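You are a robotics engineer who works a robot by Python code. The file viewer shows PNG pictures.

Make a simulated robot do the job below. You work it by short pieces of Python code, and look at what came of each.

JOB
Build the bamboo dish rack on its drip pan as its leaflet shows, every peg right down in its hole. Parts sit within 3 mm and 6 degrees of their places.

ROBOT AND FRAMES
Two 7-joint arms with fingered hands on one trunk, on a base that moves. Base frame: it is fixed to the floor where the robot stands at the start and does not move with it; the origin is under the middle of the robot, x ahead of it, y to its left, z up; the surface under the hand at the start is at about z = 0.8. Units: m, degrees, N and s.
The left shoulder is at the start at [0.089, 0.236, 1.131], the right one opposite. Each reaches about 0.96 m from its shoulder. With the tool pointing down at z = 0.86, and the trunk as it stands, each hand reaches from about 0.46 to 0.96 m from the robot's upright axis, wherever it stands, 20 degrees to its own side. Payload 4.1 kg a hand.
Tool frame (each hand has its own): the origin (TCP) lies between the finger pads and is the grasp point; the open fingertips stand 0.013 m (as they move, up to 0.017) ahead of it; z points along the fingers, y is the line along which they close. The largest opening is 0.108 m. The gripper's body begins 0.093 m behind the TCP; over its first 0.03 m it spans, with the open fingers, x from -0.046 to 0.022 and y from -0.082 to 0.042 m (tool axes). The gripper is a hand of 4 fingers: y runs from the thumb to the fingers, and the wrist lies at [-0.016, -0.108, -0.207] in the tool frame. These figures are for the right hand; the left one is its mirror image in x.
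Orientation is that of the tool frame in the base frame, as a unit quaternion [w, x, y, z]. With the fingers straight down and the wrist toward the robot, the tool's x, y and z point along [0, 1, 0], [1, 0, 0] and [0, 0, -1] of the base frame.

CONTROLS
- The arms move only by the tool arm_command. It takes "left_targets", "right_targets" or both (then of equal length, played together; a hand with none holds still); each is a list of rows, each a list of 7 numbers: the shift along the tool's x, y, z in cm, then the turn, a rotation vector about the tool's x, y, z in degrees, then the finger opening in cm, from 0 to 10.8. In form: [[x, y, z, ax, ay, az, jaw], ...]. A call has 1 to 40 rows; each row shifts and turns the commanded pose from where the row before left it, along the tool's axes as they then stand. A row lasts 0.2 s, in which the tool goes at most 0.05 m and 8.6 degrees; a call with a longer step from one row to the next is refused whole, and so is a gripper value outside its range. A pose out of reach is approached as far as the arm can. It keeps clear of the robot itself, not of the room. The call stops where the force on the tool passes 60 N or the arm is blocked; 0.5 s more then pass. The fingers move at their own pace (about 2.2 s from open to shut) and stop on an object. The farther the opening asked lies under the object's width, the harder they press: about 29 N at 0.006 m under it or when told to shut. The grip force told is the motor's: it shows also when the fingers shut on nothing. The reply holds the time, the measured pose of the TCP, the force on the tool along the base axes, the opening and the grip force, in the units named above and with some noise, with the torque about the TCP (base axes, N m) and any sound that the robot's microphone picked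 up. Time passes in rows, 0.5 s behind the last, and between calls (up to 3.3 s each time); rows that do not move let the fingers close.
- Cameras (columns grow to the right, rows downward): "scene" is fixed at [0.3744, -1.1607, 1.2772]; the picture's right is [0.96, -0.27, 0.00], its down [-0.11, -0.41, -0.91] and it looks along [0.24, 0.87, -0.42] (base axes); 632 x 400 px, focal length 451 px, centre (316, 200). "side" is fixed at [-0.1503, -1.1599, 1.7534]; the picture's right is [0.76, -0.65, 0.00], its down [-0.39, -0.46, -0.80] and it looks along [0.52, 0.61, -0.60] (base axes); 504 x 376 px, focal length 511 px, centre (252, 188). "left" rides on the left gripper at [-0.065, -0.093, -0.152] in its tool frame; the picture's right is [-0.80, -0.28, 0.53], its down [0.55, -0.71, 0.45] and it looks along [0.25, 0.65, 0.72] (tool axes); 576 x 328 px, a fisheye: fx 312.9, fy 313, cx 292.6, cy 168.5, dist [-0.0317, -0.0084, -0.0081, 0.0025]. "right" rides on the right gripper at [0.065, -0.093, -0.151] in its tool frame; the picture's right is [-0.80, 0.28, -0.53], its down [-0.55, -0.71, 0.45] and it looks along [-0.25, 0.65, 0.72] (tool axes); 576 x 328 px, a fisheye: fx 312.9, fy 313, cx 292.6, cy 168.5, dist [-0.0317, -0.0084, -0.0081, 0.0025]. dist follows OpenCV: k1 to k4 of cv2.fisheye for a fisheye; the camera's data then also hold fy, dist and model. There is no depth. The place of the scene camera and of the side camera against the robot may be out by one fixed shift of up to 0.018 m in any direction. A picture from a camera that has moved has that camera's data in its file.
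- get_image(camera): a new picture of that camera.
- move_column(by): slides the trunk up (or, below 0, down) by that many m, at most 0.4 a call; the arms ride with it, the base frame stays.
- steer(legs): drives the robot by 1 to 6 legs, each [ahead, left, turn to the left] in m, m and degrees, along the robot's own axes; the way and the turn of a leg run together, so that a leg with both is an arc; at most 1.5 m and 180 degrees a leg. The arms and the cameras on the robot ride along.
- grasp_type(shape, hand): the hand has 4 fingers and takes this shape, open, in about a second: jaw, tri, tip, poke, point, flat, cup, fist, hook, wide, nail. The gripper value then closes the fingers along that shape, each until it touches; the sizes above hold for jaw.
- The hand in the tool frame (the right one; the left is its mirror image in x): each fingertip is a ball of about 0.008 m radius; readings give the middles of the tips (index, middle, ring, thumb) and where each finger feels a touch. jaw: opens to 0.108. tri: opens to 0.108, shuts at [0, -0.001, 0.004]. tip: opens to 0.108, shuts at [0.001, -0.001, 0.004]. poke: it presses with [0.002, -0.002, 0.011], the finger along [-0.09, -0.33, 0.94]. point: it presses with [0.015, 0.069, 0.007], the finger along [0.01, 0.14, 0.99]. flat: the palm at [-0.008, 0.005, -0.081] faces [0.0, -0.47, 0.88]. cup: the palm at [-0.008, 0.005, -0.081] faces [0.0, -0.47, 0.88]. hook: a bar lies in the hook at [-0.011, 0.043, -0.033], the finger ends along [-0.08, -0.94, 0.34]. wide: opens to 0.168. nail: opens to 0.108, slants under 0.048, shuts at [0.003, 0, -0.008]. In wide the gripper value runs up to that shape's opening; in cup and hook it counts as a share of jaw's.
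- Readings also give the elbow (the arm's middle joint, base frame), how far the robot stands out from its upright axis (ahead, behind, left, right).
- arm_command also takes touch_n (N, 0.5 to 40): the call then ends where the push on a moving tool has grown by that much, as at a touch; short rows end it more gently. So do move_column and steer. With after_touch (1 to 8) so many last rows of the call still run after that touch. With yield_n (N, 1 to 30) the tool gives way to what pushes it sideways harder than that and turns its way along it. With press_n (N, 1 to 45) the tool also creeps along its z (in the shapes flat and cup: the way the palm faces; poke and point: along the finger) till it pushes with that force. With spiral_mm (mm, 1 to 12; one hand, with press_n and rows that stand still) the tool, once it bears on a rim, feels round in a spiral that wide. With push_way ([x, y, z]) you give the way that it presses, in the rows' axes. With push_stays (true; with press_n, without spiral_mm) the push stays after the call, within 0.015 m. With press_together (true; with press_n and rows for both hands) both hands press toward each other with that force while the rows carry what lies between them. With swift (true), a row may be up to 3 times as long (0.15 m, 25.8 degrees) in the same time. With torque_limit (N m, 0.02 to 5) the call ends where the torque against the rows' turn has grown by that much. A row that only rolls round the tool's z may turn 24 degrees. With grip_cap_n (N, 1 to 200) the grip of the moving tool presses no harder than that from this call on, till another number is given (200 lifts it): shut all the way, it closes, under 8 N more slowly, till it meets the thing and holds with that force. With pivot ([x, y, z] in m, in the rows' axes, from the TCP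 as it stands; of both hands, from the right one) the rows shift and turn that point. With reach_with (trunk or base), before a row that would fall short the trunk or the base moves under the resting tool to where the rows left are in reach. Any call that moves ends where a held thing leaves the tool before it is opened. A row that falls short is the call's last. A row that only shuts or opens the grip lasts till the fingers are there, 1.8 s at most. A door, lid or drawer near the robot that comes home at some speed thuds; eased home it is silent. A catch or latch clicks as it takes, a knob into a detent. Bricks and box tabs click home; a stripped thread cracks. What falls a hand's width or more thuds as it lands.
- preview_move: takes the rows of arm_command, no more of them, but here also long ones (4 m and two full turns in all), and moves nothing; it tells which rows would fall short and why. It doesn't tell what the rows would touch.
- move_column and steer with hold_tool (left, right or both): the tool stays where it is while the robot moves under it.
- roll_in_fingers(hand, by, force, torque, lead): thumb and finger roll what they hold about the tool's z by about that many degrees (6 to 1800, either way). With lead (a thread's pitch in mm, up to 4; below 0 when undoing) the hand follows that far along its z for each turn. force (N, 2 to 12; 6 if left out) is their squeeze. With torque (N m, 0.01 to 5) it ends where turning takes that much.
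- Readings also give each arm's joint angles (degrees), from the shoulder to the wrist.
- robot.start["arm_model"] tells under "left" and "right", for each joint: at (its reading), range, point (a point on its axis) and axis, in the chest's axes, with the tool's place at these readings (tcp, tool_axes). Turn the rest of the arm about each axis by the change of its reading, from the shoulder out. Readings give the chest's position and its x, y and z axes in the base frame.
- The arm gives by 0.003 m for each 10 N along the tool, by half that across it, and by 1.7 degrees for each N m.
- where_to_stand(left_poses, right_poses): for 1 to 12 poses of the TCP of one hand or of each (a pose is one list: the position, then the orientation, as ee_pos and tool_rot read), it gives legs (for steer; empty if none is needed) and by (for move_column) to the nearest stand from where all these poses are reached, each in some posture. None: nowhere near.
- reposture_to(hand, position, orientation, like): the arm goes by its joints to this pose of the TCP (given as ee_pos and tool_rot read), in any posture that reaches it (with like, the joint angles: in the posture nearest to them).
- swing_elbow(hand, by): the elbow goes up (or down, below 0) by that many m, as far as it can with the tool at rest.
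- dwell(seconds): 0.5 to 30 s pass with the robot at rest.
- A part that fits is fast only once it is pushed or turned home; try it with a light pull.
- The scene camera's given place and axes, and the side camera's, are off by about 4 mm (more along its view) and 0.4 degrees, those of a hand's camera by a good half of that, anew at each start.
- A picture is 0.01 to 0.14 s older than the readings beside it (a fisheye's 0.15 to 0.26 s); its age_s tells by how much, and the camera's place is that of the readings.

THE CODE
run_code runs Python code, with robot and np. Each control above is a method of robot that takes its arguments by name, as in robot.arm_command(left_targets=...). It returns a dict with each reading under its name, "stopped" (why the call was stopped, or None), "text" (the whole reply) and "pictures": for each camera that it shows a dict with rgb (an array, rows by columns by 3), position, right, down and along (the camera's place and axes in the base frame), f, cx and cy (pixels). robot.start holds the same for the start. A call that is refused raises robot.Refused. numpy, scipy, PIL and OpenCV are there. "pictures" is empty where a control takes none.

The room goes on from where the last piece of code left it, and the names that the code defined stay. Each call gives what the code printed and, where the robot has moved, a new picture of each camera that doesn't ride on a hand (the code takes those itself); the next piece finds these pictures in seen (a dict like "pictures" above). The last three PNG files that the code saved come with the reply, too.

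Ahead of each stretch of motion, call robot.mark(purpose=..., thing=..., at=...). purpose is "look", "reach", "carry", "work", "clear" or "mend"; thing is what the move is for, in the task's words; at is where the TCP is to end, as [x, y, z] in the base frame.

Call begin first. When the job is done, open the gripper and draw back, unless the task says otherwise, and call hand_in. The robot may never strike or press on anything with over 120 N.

Request:
begin()

```text
The code runs in /workdir/runs/start0.
time: 0.0
left_ee_pos: [0.6757, 0.1296, 0.9924]
left_tool_rot: [0.0, 0.707, 0.707, 0.001]
left_contact_force: [-0.4, -0.3, -0.2]
left_wrist_torque: [0.02, 0.0, -0.01]
left_gripper_width: 0.1075
left_finger_force: 0.0
left_shape: jaw
left_fingertips: [[-0.0093, 0.0605, 0.004], [0.0094, 0.0616, 0.0033], [0.0275, 0.0612, -0.0004], [0.0066, -0.0618, 0.0013]]
left_joint angles: [63.3, 41.9, -43.2, 114.3, 45.9, -101.3, 66.1]
left_elbow: [0.4192, 0.4116, 1.0386]
right_ee_pos: [0.5279, -0.3119, 1.086]
right_tool_rot: [-0.001, 0.707, 0.707, 0.0]
right_contact_force: [0.8, -0.1, 0.6]
right_wrist_torque: [-0.01, -0.01, 0.0]
right_gripper_width: 0.1078
right_finger_force: 0.0
right_shape: jaw
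right_fingertips: [[0.0089, 0.0601, 0.004], [-0.01, 0.0618, 0.0041], [-0.0276, 0.062, -0.0007], [-0.0074, -0.0611, 0.0018]]
right_joint angles: [55.5, 80.2, -18.4, 115.9, -101.6, 94.0, -135.9]
right_elbow: [0.2524, -0.5802, 1.1528]
trunk travel left (down, up): [-0.626, 0.314]
robot x, y, heading: [0.0015, -0.0024, 0.0]
stands out: [0.757, 0.289, 0.488, 0.662]
chest position: [0.005, -0.0013, 1.1193]
chest axes: [[1.0, 0.0, -0.0041], [0.0, 1.0, 0.0009], [0.0041, -0.0009, 1.0]]
at 0 s; pictures: scene, side
```

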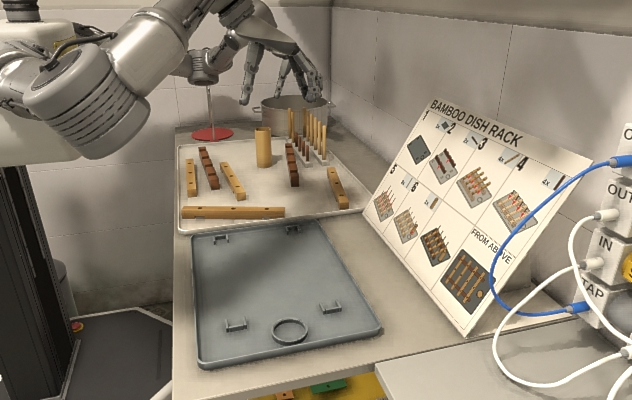

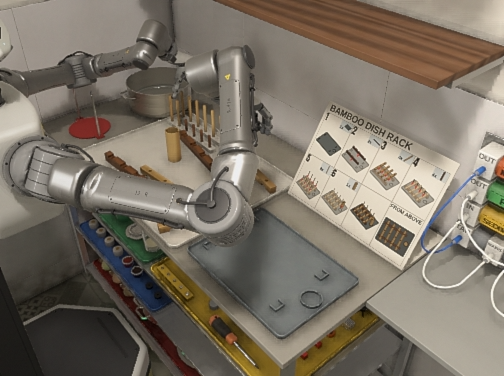

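```python
from PIL import Image
import cv2, json
print(robot.start.keys())
pics={}
for c in ['scene','side','left','right']:
    r=robot.get_image(camera=c)
    p=r['pictures'][c]; pics[c]=p
    print(c,{k:v for k,v in p.items() if k!='rgb'}, p['rgb'].shape)
def save(name,rgb,box=None,s=2,interp=cv2.INTER_CUBIC):
    a=np.asarray(rgb).astype(np.uint8)
    if box is not None: a=a[box[1]:box[3],box[0]:box[2]]
    a=cv2.resize(a,None,fx=s,fy=s,interpolation=interp)
    Image.fromarray(a).save(name)
save('leaf.png',pics['scene']['rgb'],(355,90,600,345),5)
save('l.png',pics['left']['rgb'],None,2.5)
save('r.png',pics['right']['rgb'],None,2.5)
print(robot.start['arm_model'])
```

```text
dict_keys(['stopped', 'text', 'time', 'left_ee_pos', 'left_tool_rot', 'left_contact_force', 'left_wrist_torque', 'left_gripper_width', 'left_finger_force', 'left_shape', 'left_fingertips', 'left_joint angles', 'left_elbow', 'right_ee_pos', 'right_tool_rot', 'right_contact_force', 'right_wrist_torque', 'right_gripper_width', 'right_finger_force', 'right_shape', 'right_fingertips', 'right_joint angles', 'right_elbow', 'trunk travel left (down, up)', 'robot x, y, heading', 'stands out', 'chest position', 'chest axes', 'pictures', 'arm_model'])
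scene {'position': array([ 0.3744, -1.1607,  1.2772]), 'right': array([ 0.9641, -0.2656,  0.    ]), 'down': array([-0.1126, -0.4087, -0.9057]), 'along': array([ 0.2405,  0.8732, -0.4239]), 'f': 451.1, 'cx': 316.0, 'cy': 200.0, 'age_s': 0.042} (400, 632, 3)
side {'position': array([-0.1503, -1.1599,  1.7534]), 'right': array([ 0.7634, -0.646 ,  0.    ]), 'down': array([-0.39  , -0.4608, -0.7972]), 'along': array([ 0.515 ,  0.6086, -0.6037]), 'f': 510.7, 'cx': 252.0, 'cy': 188.0, 'age_s': 0.037} (376, 504, 3)
left {'position': array([0.5822, 0.0651, 1.1442]), 'right': array([-0.2832, -0.7977, -0.5325]), 'down': array([-0.707 ,  0.5488, -0.4462]), 'along': array([ 0.648 ,  0.2501, -0.7193]), 'f': 312.9, 'cx': 292.6, 'cy': 168.5, 'fy': 313.0, 'dist': array([-0.0317, -0.0084, -0.0081,  0.0025]), 'model': 'fisheye', 'age_s': 0.191} (328, 576, 3)
right {'position': array([ 0.4354, -0.2486,  1.2377]), 'right': array([ 0.2849, -0.7973,  0.5322]), 'down': array([-0.7051, -0.5504, -0.447 ]), 'along': array([ 0.6493, -0.2478, -0.7189]), 'f': 312.9, 'cx': 292.6, 'cy': 168.5, 'fy': 313.0, 'dist': array([-0.0317, -0.0084, -0.0081,  0.0025]), 'model': 'fisheye', 'age_s': 0.258} (328, 576, 3)
{'left': {'at': [63.32, 41.91, -43.22, 114.28, 45.93, -101.34, 66.11], 'range': [[-66.0, 170.0], [-23.0, 147.0], [-147.0, 147.0], [2.0, 144.0], [-164.0, 164.0], [-115.0, 115.0], [-172.0, 172.0]], 'point': [[0.0655, 0.1667, 0.0004], [0.0848, 0.2368, 0.0119], [0.1782, 0.2965, -0.0184], [0.4144, 0.4122, -0.0789], [0.466, 0.3228, -0.0402], [0.5574, 0.1481, 0.0854], [0.5908, 0.1481, 0.0417]], 'axis': [[0.0012, -0.9556, -0.2946], [0.4456, -0.2633, 0.8557], [-0.8127, -0.5199, 0.2632], [-0.0315, -0.4119, -0.9107], [-0.1962, 0.896, -0.3985], [-0.726, -0.4059, -0.5551], [-0.6076, 0.0007, 0.7942]], 'slides': [False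, False, False, False, False, False, False], 'tcp': [0.6671, 0.1317, -0.1207], 'tool_axes': [[-0.0004, 1.0, -0.0012], [1.0, 0.0004, 0.0073], [0.0073, -0.0012, -1.0]]}, 'right': {'at': [55.5, 80.2, -18.44, 115.9, -101.63, 94.01, -135.94], 'range': [[-66.0, 170.0], [-23.0, 147.0], [-147.0, 147.0], [2.0, 144.0], [-164.0, 164.0], [-115.0, 115.0], [-172.0, 172.0]], 'point': [[0.0655, -0.1646, 0.0007], [0.0833, -0.2354, 0.0099], [0.1263, -0.3419, 0.0122], [0.2507, -0.5803, 0.0351], [0.3275, -0.5288, 0.0951], [0.4098, -0.3262, 0.1776], [0.4432, -0.3262, 0.1339]], 'axis': [[-0.0012, -0.9551, 0.2964], [-0.5631, -0.2443, -0.7894], [0.3739, -0.9273, 0.0202], [-0.521, -0.1919, 0.8317], [0.5269, 0.6943, 0.4902], [-0.5527, 0.7181, -0.4229], [0.6072, -0.0005, -0.7945]], 'slides': [False, False, False, False, False, False, False], 'tcp': [0.5194, -0.3101, -0.0286], 'tool_axes': [[-0.0003, 1.0, -0.0009], [1.0, 0.0003, 0.0068], [0.0068, -0.0009, -1.0]]}}
at 0 s; pictures: leaf.png, l.png, r.png
```

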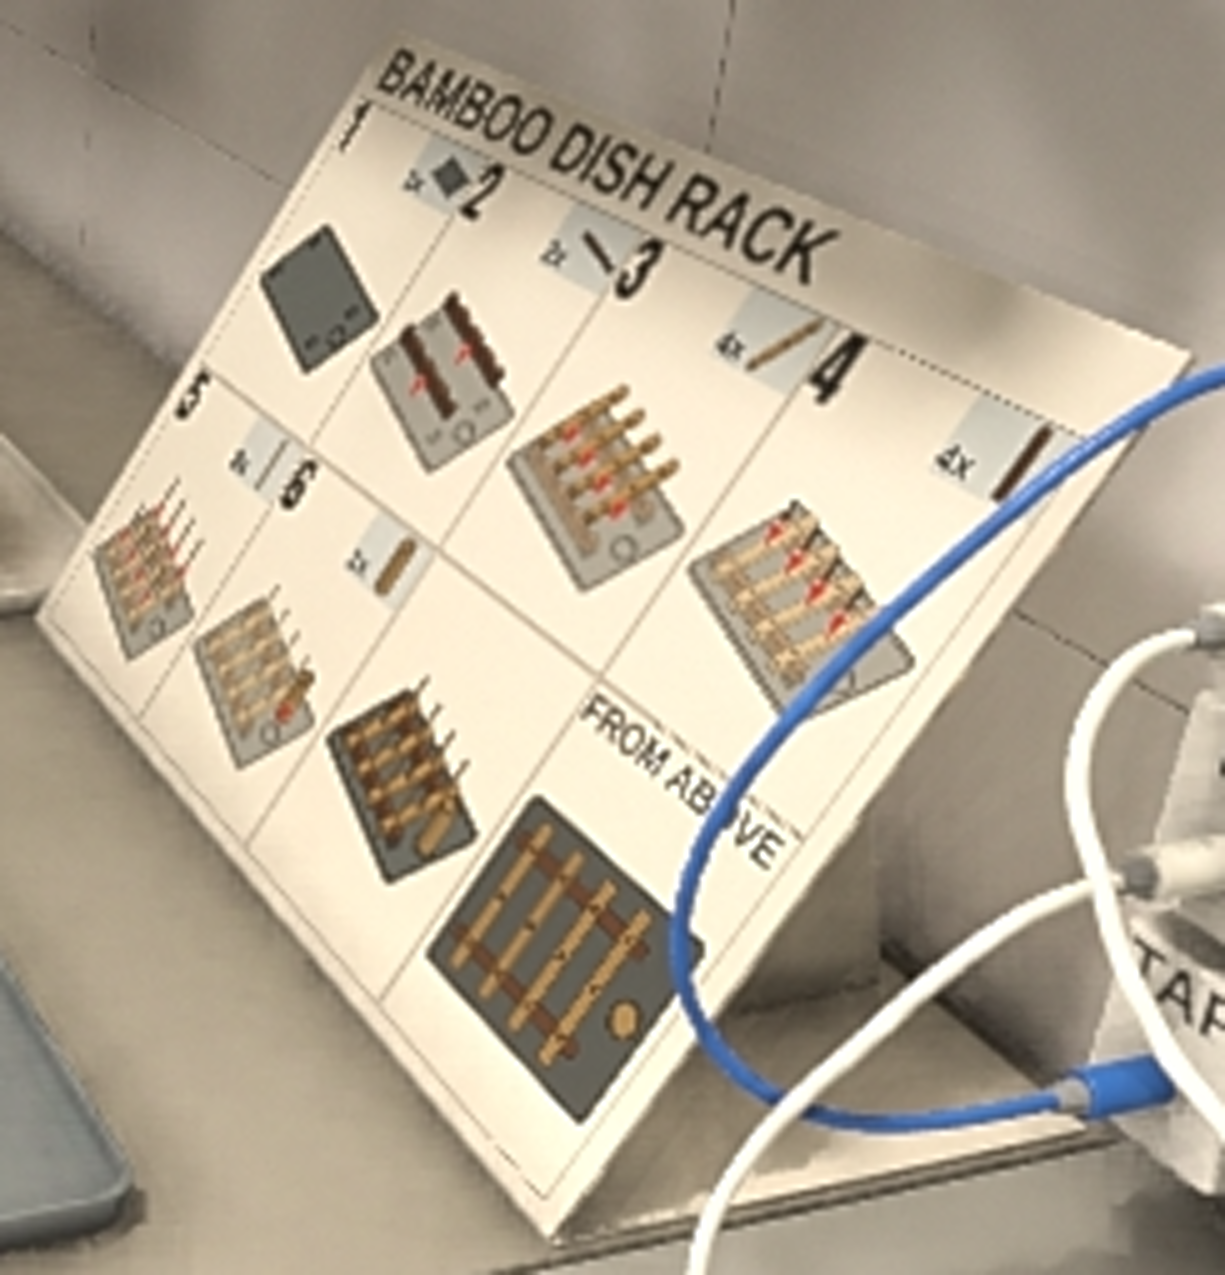

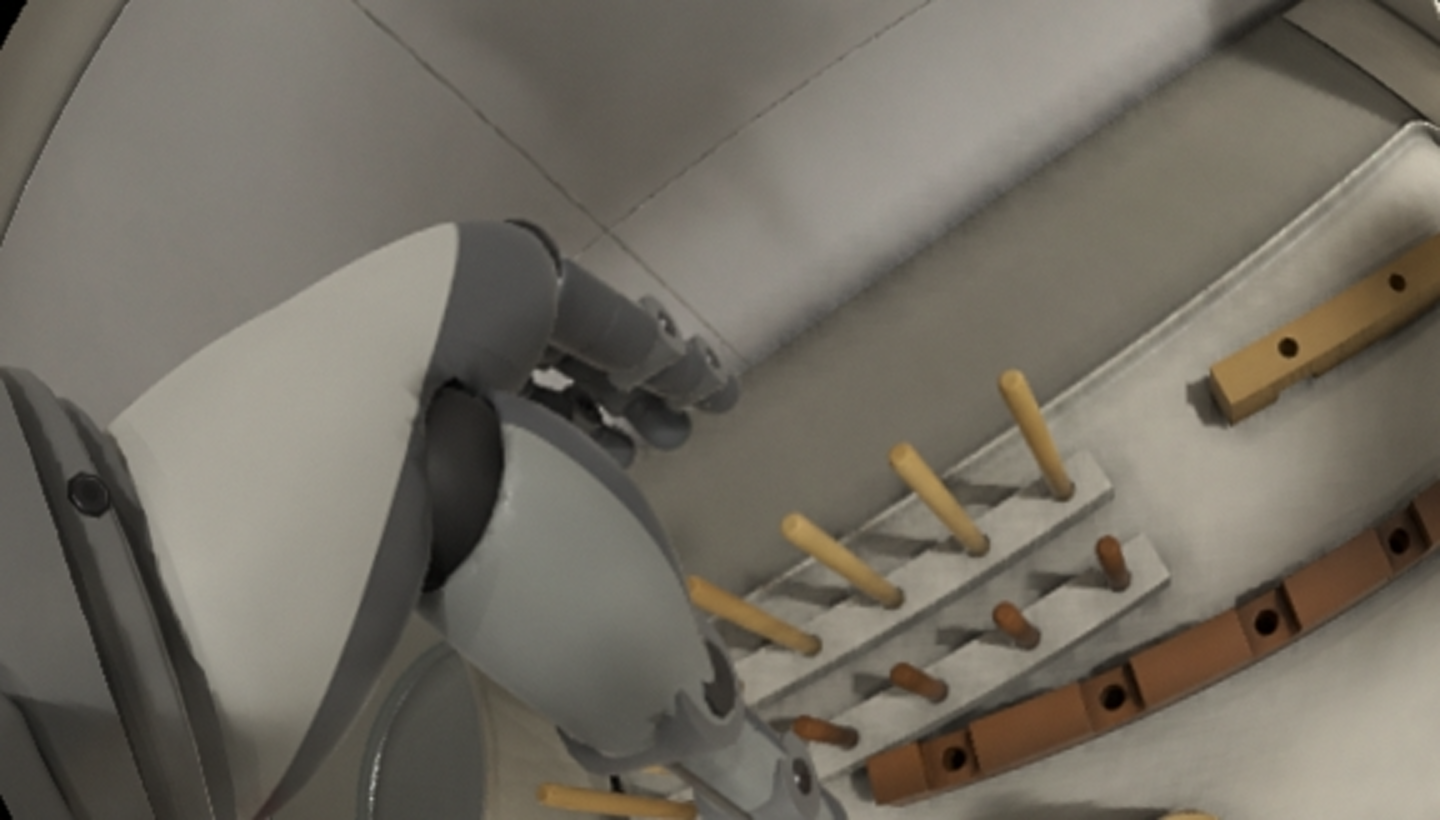

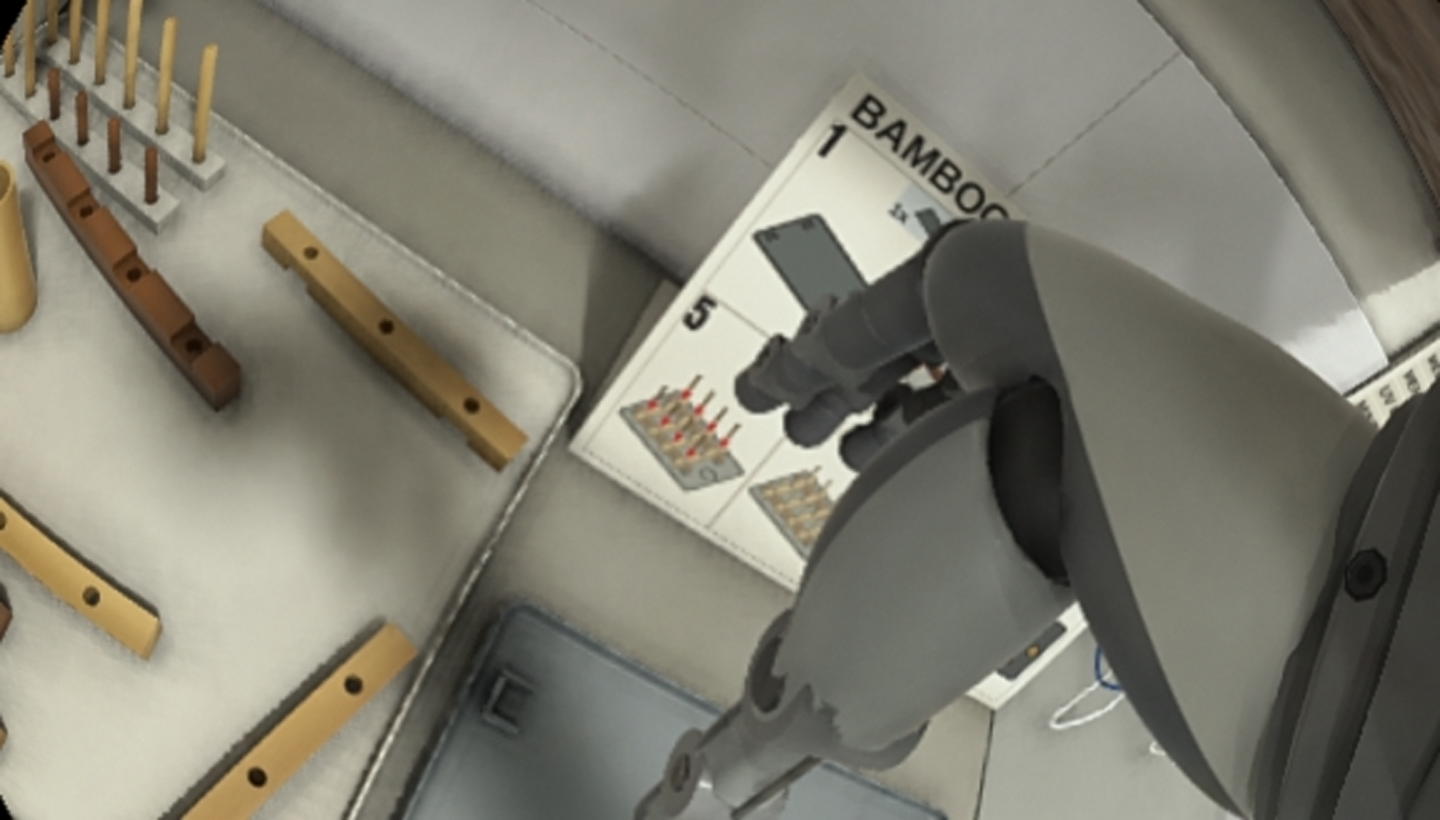

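```python
def grab(c,n=1):
    acc=None
    for i in range(n):
        p=robot.get_image(camera=c)['pictures'][c]
        acc=p['rgb'].astype(float) if acc is None else acc+p['rgb']
    p=dict(p); p['rgb']=np.clip(acc/n,0,255); return p
P0={c:grab(c,8) for c in ['scene','side','left','right']}
save('a.png',P0['scene']['rgb'],(165,90,385,240),7)
save('b.png',P0['scene']['rgb'],(175,205,400,385),6)
save('c.png',P0['side']['rgb'],(280,90,470,280),7)
```

```text
at 0 s; pictures: a.png, b.png, c.png
```

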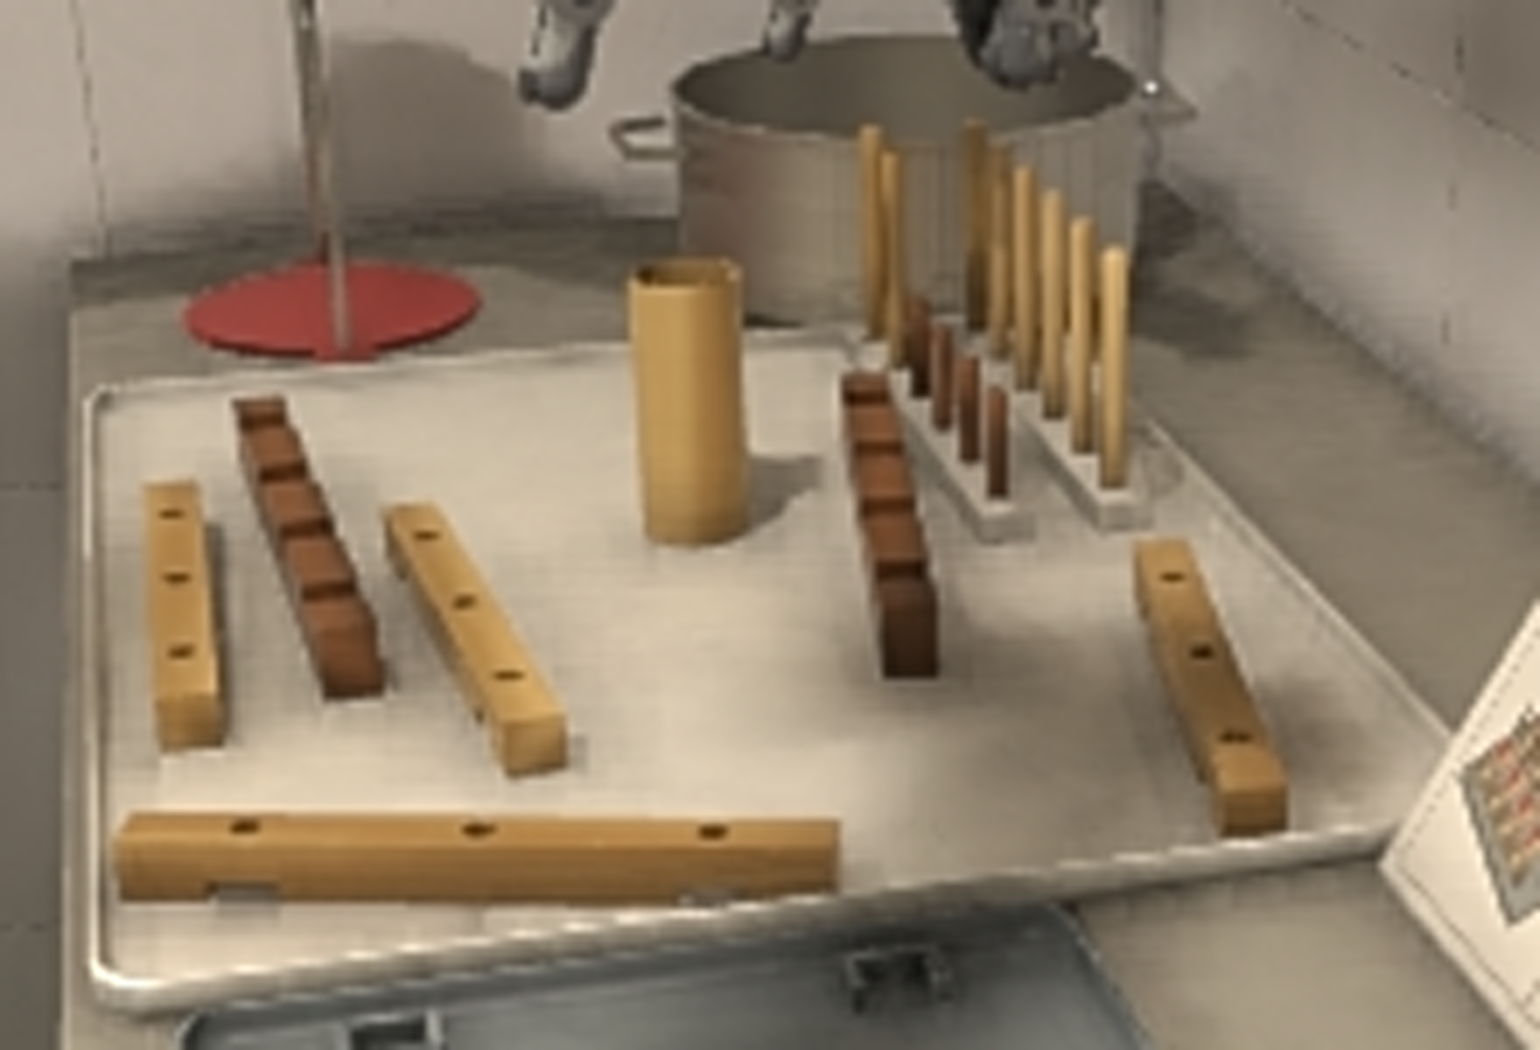

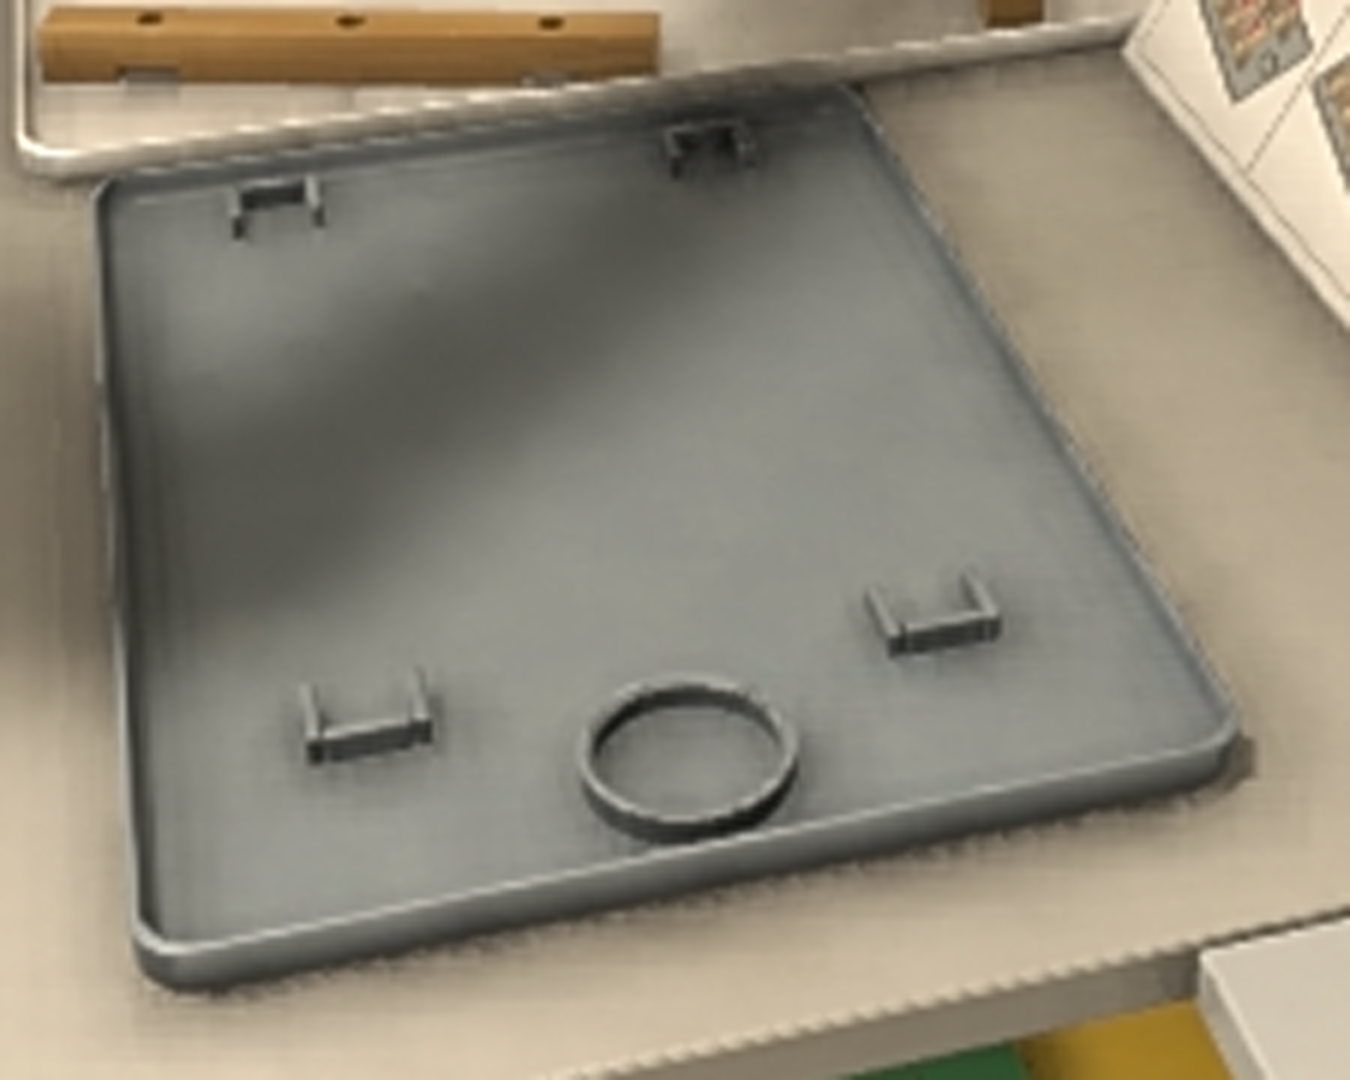

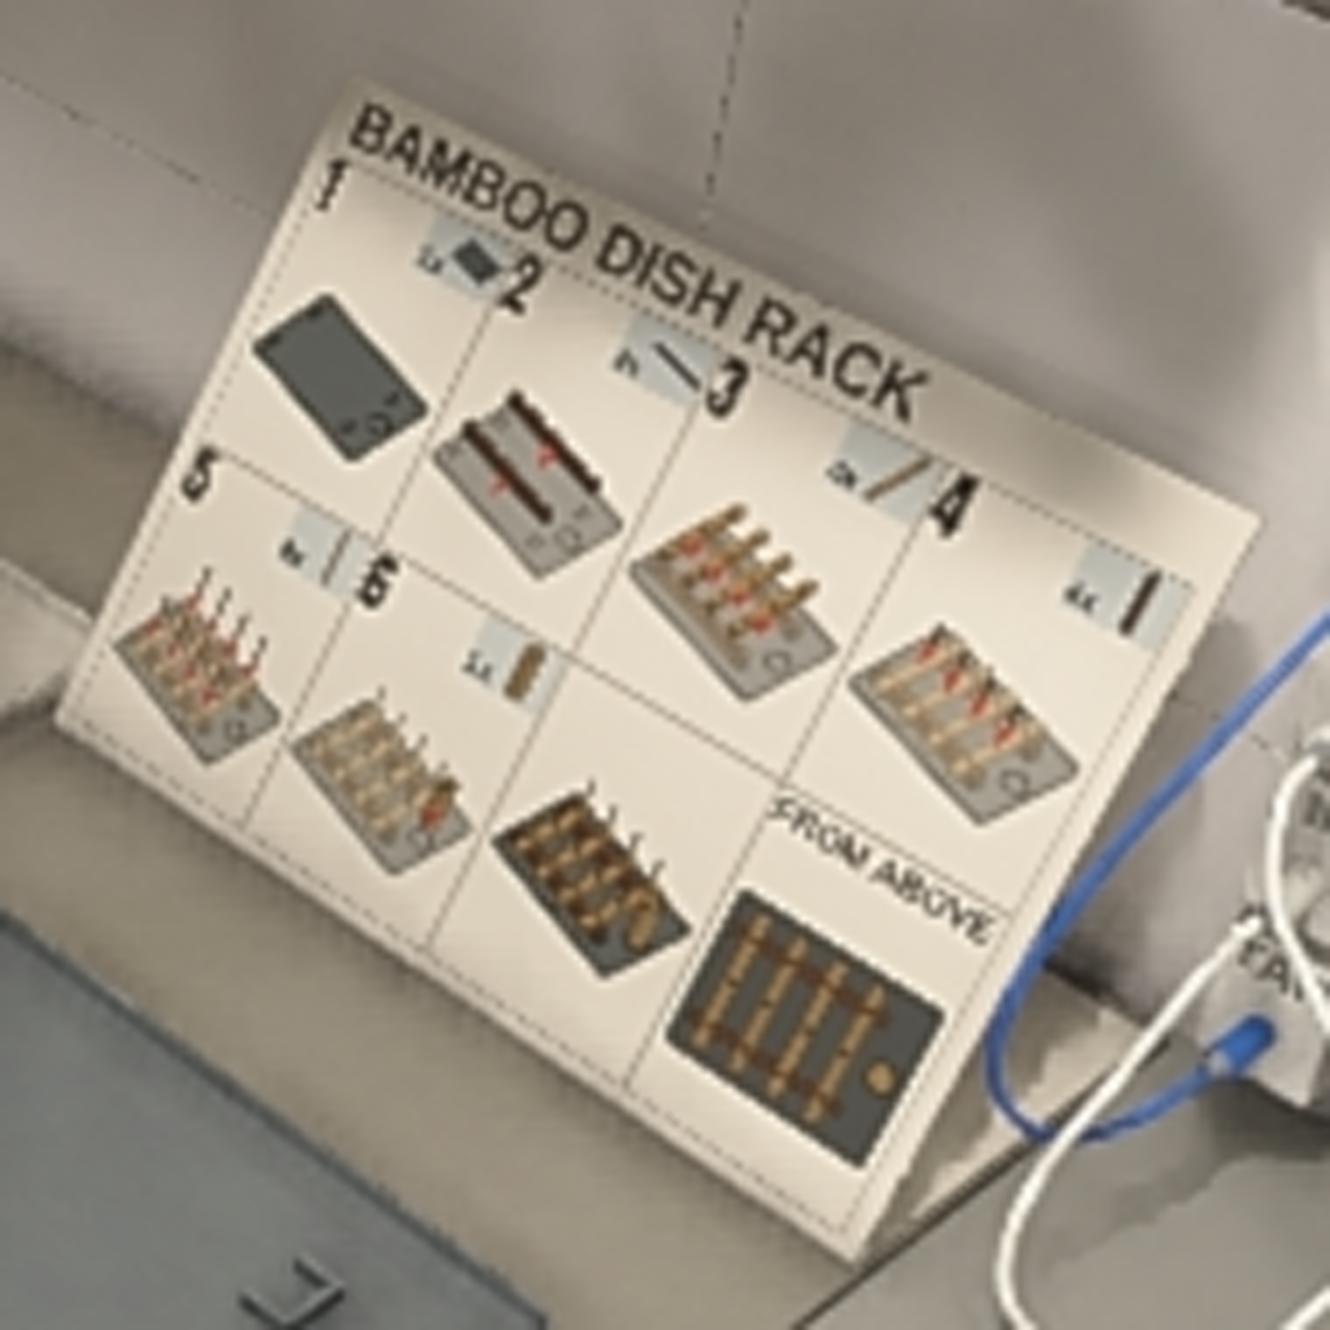

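```python
def rect(rgb,src,W=1800,H=1150):
    M=cv2.getPerspectiveTransform(np.float32(src),np.float32([[0,0],[W,0],[W,H],[0,H]]))
    return cv2.warpPerspective(np.float32(rgb),M,(W,H),flags=cv2.INTER_CUBIC).clip(0,255).astype(np.uint8)
a=rect(P0['scene']['rgb'],np.array([[434,96.4],[593.4,161],[465,338.6],[362,214]])-0.4)
Image.fromarray(a).save('a.png')
src=np.array([[357,72],[1262,518],[855,1262],[52,715]])/7+[280,90]-0.43
b=rect(P0['side']['rgb'],src)
Image.fromarray(b).save('b.png')
save('c.png',P0['right']['rgb'],(220,10,420,240),6)
```

```text
at 0 s; pictures: a.png, b.png, c.png
```

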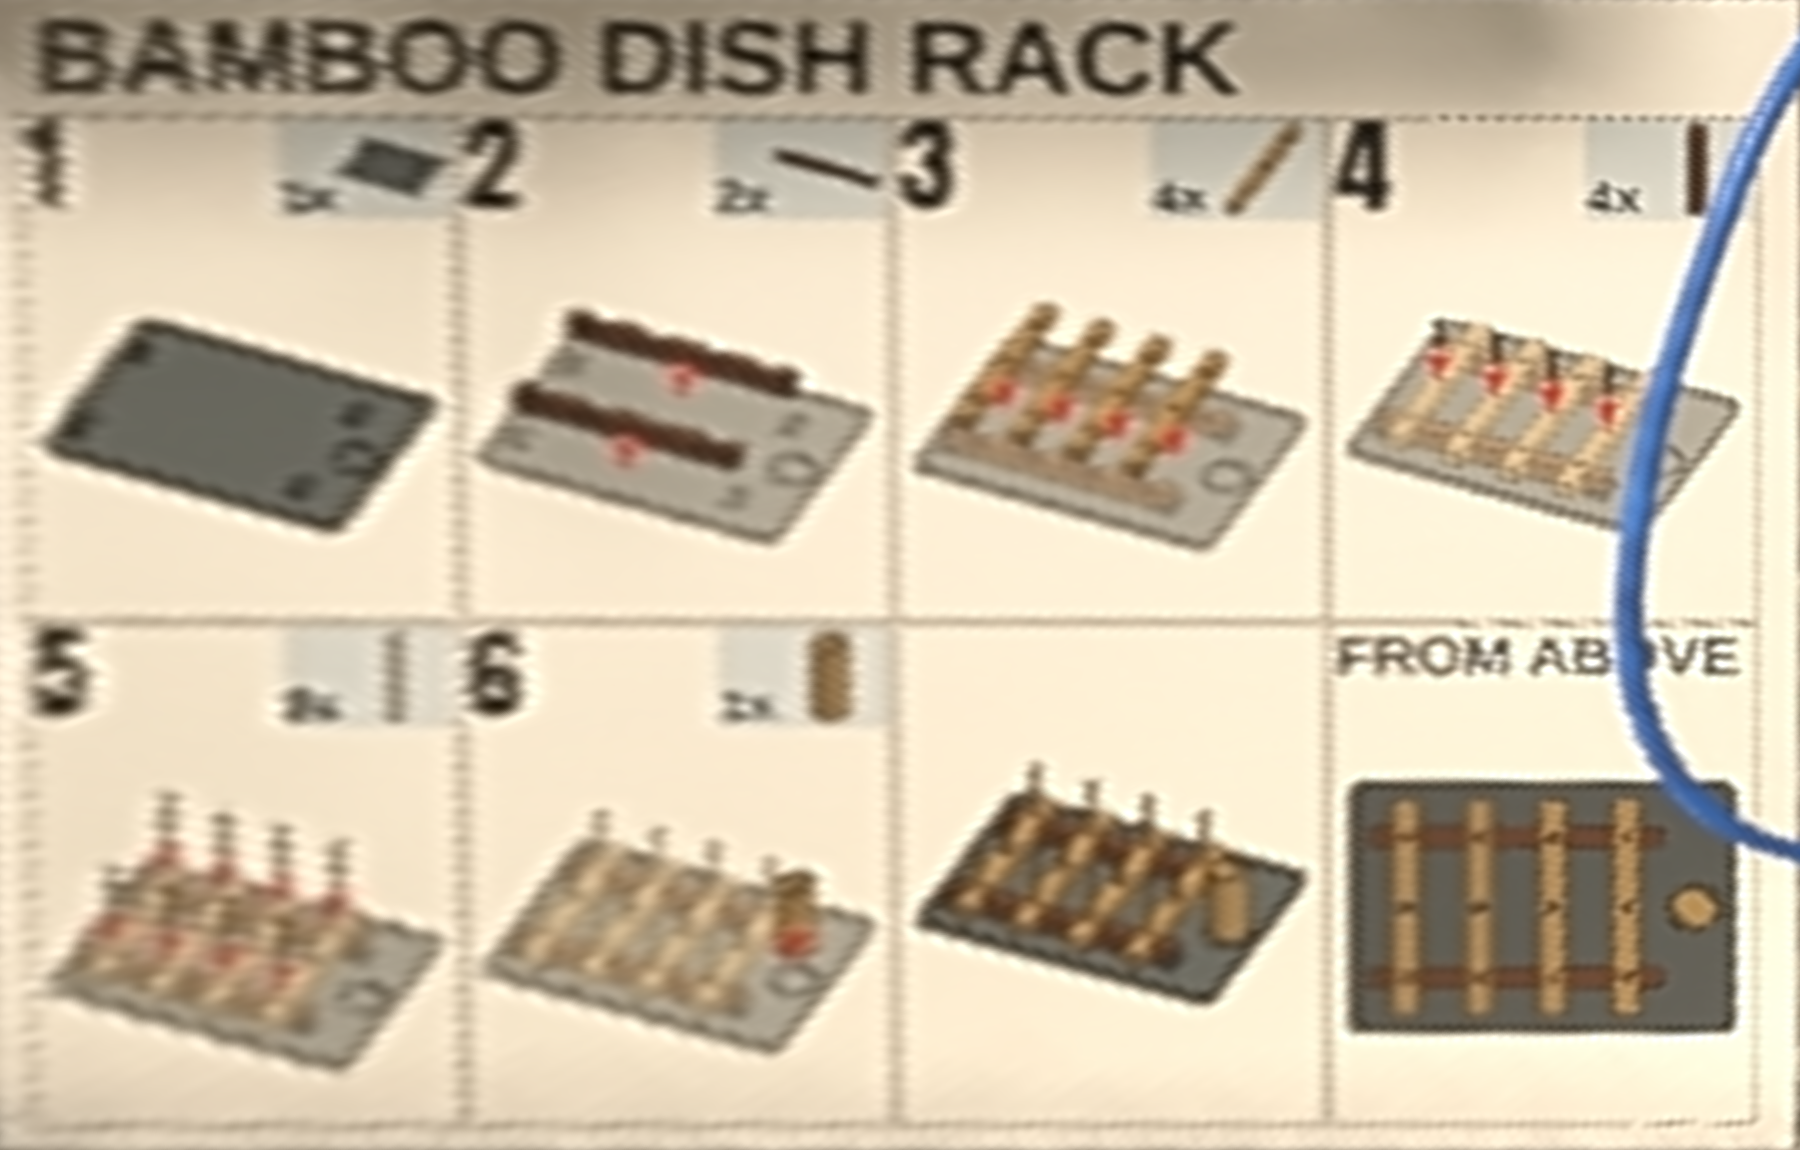

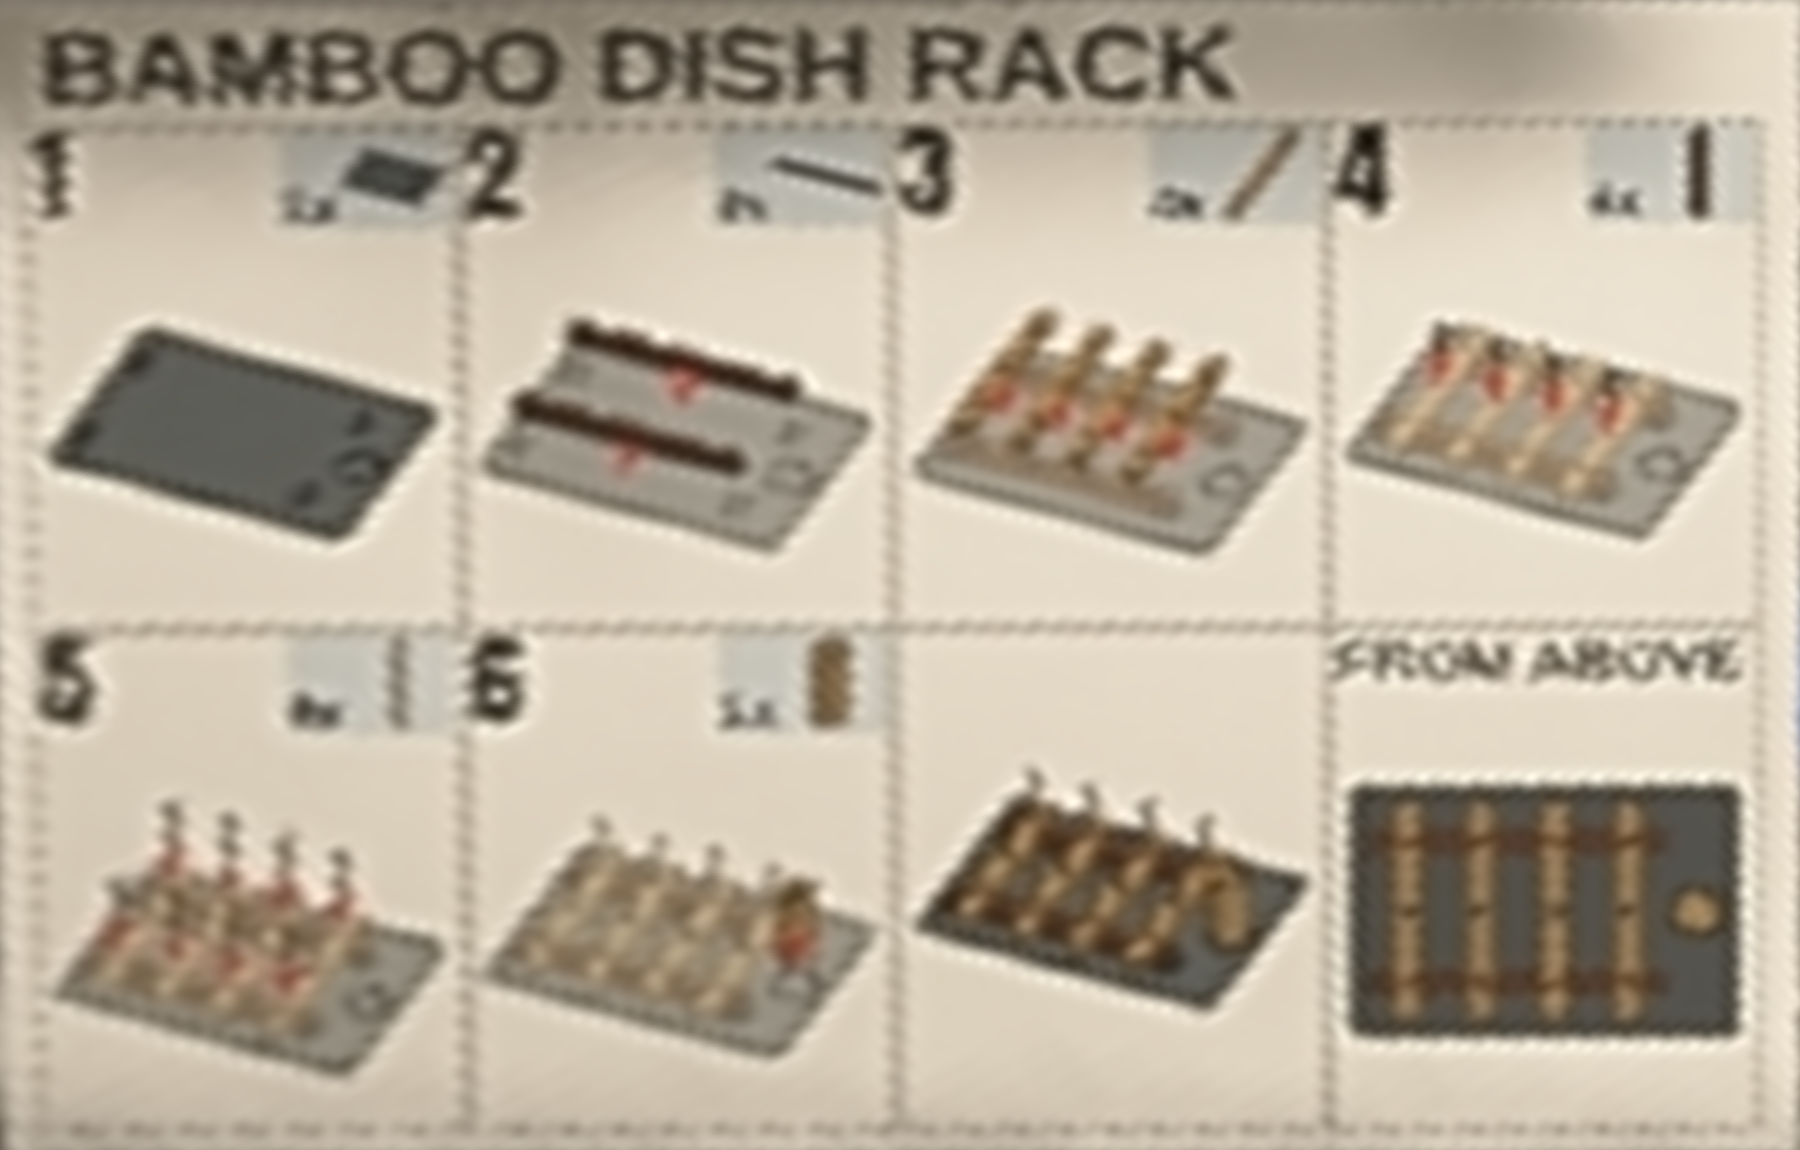

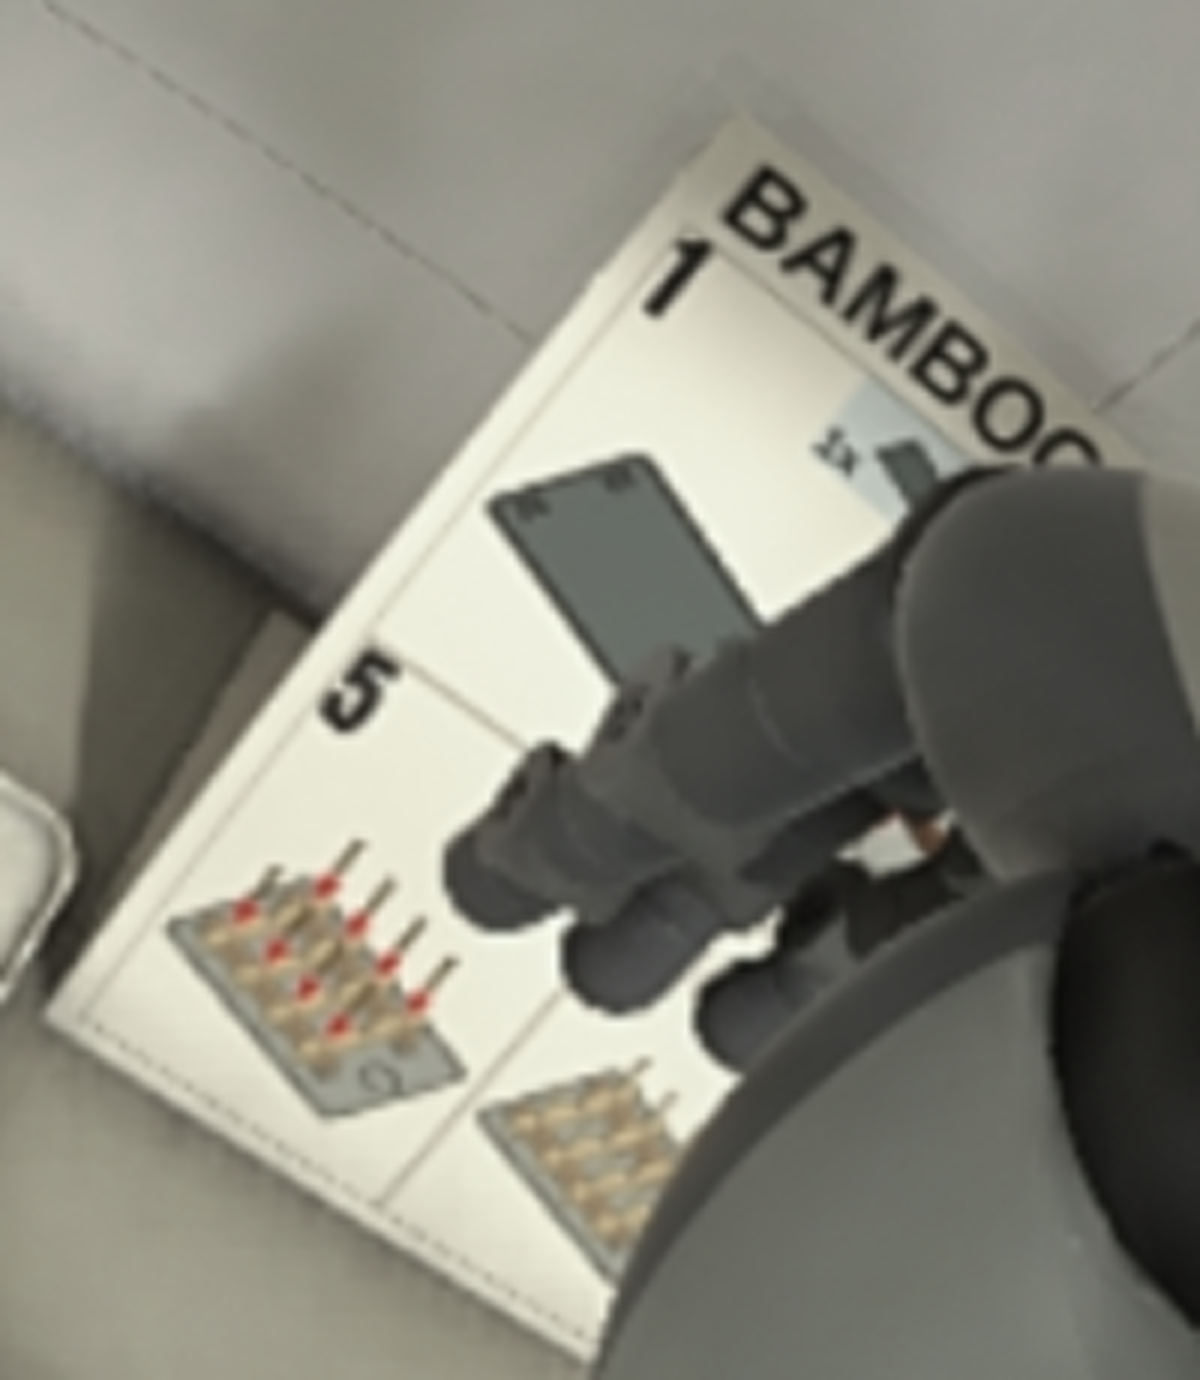

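```python
from scipy.spatial.transform import Rotation as Rot
from scipy.optimize import least_squares
np.set_printoptions(precision=4,suppress=True,linewidth=160)
def camR(p):
    R=np.array([p['right'],p['down'],p['along']],float)
    u,s,vt=np.linalg.svd(R); return u@vt
def proj(p,X):
    X=np.asarray(X,float); c=(X-p['position'])@camR(p).T
    if 'dist' in p:
        r=np.hypot(c[...,0],c[...,1]); th=np.arctan2(r,c[...,2]); k=p['dist']
        td=th*(1+k[0]*th**2+k[1]*th**4+k[2]*th**6+k[3]*th**8)
        s=td/np.maximum(r,1e-9)
        return np.stack([p['f']*c[...,0]*s+p['cx'],p['fy']*c[...,1]*s+p['cy']],-1)
    return np.stack([p['f']*c[...,0]/c[...,2]+p['cx'],p['f']*c[...,1]/c[...,2]+p['cy']],-1)
def ray(p,uv):
    u,v=uv
    if 'dist' in p:
        x=(u-p['cx'])/p['f'];y=(v-p['cy'])/p['fy'];td=np.hypot(x,y);k=p['dist'];th=td
        for i in range(30): th=td/(1+k[0]*th**2+k[1]*th**4+k[2]*th**6+k[3]*th**8)
        d=np.array([x/td*np.sin(th),y/td*np.sin(th),np.cos(th)])
    else:
        d=np.array([(u-p['cx'])/p['f'],(v-p['cy'])/p['f'],1]);d/=np.linalg.norm(d)
    return camR(p).T@d
def onz(p,uv,z):
    d=ray(p,uv);return p['position']+d*(z-p['position'][2])/d[2]
def tri(obs):
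    A=np.zeros((3,3));b=np.zeros(3)
    for p,uv in obs:
        d=ray(p,uv);M=np.eye(3)-np.outer(d,d);A+=M;b+=M@p['position']
    X=np.linalg.solve(A,b)
    return X,[np.round(proj(p,X)-uv,1) for p,uv in obs]
# continuous pixel coordinates: pixel i spans [i,i+1]
def ortho(p,x0,x1,y0,y1,z,res=0.0005,grid=0.02,name=None):
    xs=np.arange(x1,x0,-res)-res/2;ys=np.arange(y1,y0,-res)-res/2
    Y,X=np.meshgrid(ys,xs);P=np.stack([X,Y,np.full_like(X,z)],-1)
    uv=proj(p,P)-0.5
    im=cv2.remap(np.float32(p['rgb']),np.float32(uv[...,0]),np.float32(uv[...,1]),cv2.INTER_CUBIC).clip(0,255).astype(np.uint8)
    if grid:
        for x in np.arange(np.ceil(x0/grid)*grid,x1,grid):
            r=int(round((x1-x)/res)); cv2.putText(im,'%.2f'%x,(2,r+4),0,0.45,(255,0,0),1)
            for y in np.arange(np.ceil(y0/grid)*grid,y1,grid):
                c=int(round((y1-y)/res)); cv2.circle(im,(c,r),1,(0,0,255),-1)
        for y in np.arange(np.ceil(y0/grid)*grid,y1,grid):
            c=int(round((y1-y)/res)); cv2.putText(im,'%.2f'%y,(c-18,12),0,0.4,(255,0,0),1)
    if name: Image.fromarray(im).save(name)
    return im
# triangulate some holes
S=P0['scene'];L=P0['left'];R_=P0['right'];SD=P0['side']
sa=lambda u,v:np.array([u/7+165,v/7+90]); h=lambda u,v:np.array([u,v])/2.5
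print(tri([(S,sa(1172,577)),(R_,h(311,253)),(L,h(1288,347))]))
print(tri([(S,sa(1202,652)),(R_,h(386,327)),(L,h(1397,282))]))
print(tri([(S,sa(1236,736)),(R_,h(472,405))]))
print(tri([(S,sa(713,831)),(R_,h(353,684))]))
print(tri([(S,sa(478,829)),(R_,h(257,777))]))
print(tri([(S,sa(508,675)),(R_,h(92,596))]))
for a,b in [((311,253),(1288,347)),((386,327),(1397,282)),((48,157),(955,759)),((87,211),(1113,697)),((134,274),(1266,622)),((194,346),(1400,540)),((211,46),(1012,378)),((170,20),(903,453)),((152,148),(1108,543)),((114,119),(1005,610))]:
    print(tri([(R_,h(*a)),(L,h(*b))]))
ortho(S,0.3,0.95,-0.62,0.35,0.815,res=0.0006,grid=0.05,name='a.png');
ortho(R_,0.3,0.95,-0.62,0.35,0.815,res=0.0006,grid=0.05,name='b.png');
```

```text
(array([ 0.7169, -0.082 ,  0.8288]), [array([-0.2,  0.4]), array([-0.9,  0.1]), array([-0.3, -2. ])])
(array([ 0.7048, -0.1556,  0.8287]), [array([-0.4,  0.4]), array([-0.7,  0. ]), array([-0.5, -1.9])])
(array([ 0.6938, -0.2305,  0.8304]), [array([-0.1,  0.1]), array([ 0.1, -0.1])])
(array([ 0.5098, -0.2541,  0.8297]), [array([ 0.1, -0. ]), array([-0.1,  0.1])])
(array([ 0.4377, -0.2327,  0.8297]), [array([ 0.3, -0. ]), array([-0.3,  0.4])])
(array([ 0.4613, -0.1104,  0.83  ]), [array([ 0.4, -0. ]), array([-0.4,  0.5])])
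(array([ 0.7173, -0.0822,  0.8269]), [array([-0.8,  0.7]), array([-0.5, -1.5])])
(array([ 0.7047, -0.1559,  0.8273]), [array([-0.7,  0.7]), array([-0.4, -1.3])])
(array([0.646 , 0.1388, 0.8293]), [array([-0.7,  0.4]), array([-0. , -1.4])])
(array([0.6363, 0.0703, 0.8278]), [array([-1. ,  0.6]), array([-0.1, -2. ])])
(array([0.6254, 0.0018, 0.8275]), [array([-0.9,  0.6]), array([-0.2, -1.8])])
(array([ 0.6142, -0.0677,  0.8281]), [array([-0.9,  0.6]), array([-0.3, -1.6])])
(array([0.7296, 0.044 , 0.9211]), [array([-0.9,  0.8]), array([-0.7, -2. ])])
(array([0.7282, 0.0894, 0.9218]), [array([-0.7,  0.6]), array([-0.6, -1.7])])
(array([0.6802, 0.0439, 0.8676]), [array([-0.9,  0.7]), array([-0.4, -2. ])])
(array([0.6798, 0.0895, 0.8674]), [array([-0.7,  0.5]), array([-0.3, -1.6])])
at 0 s; pictures: a.png, b.png
```

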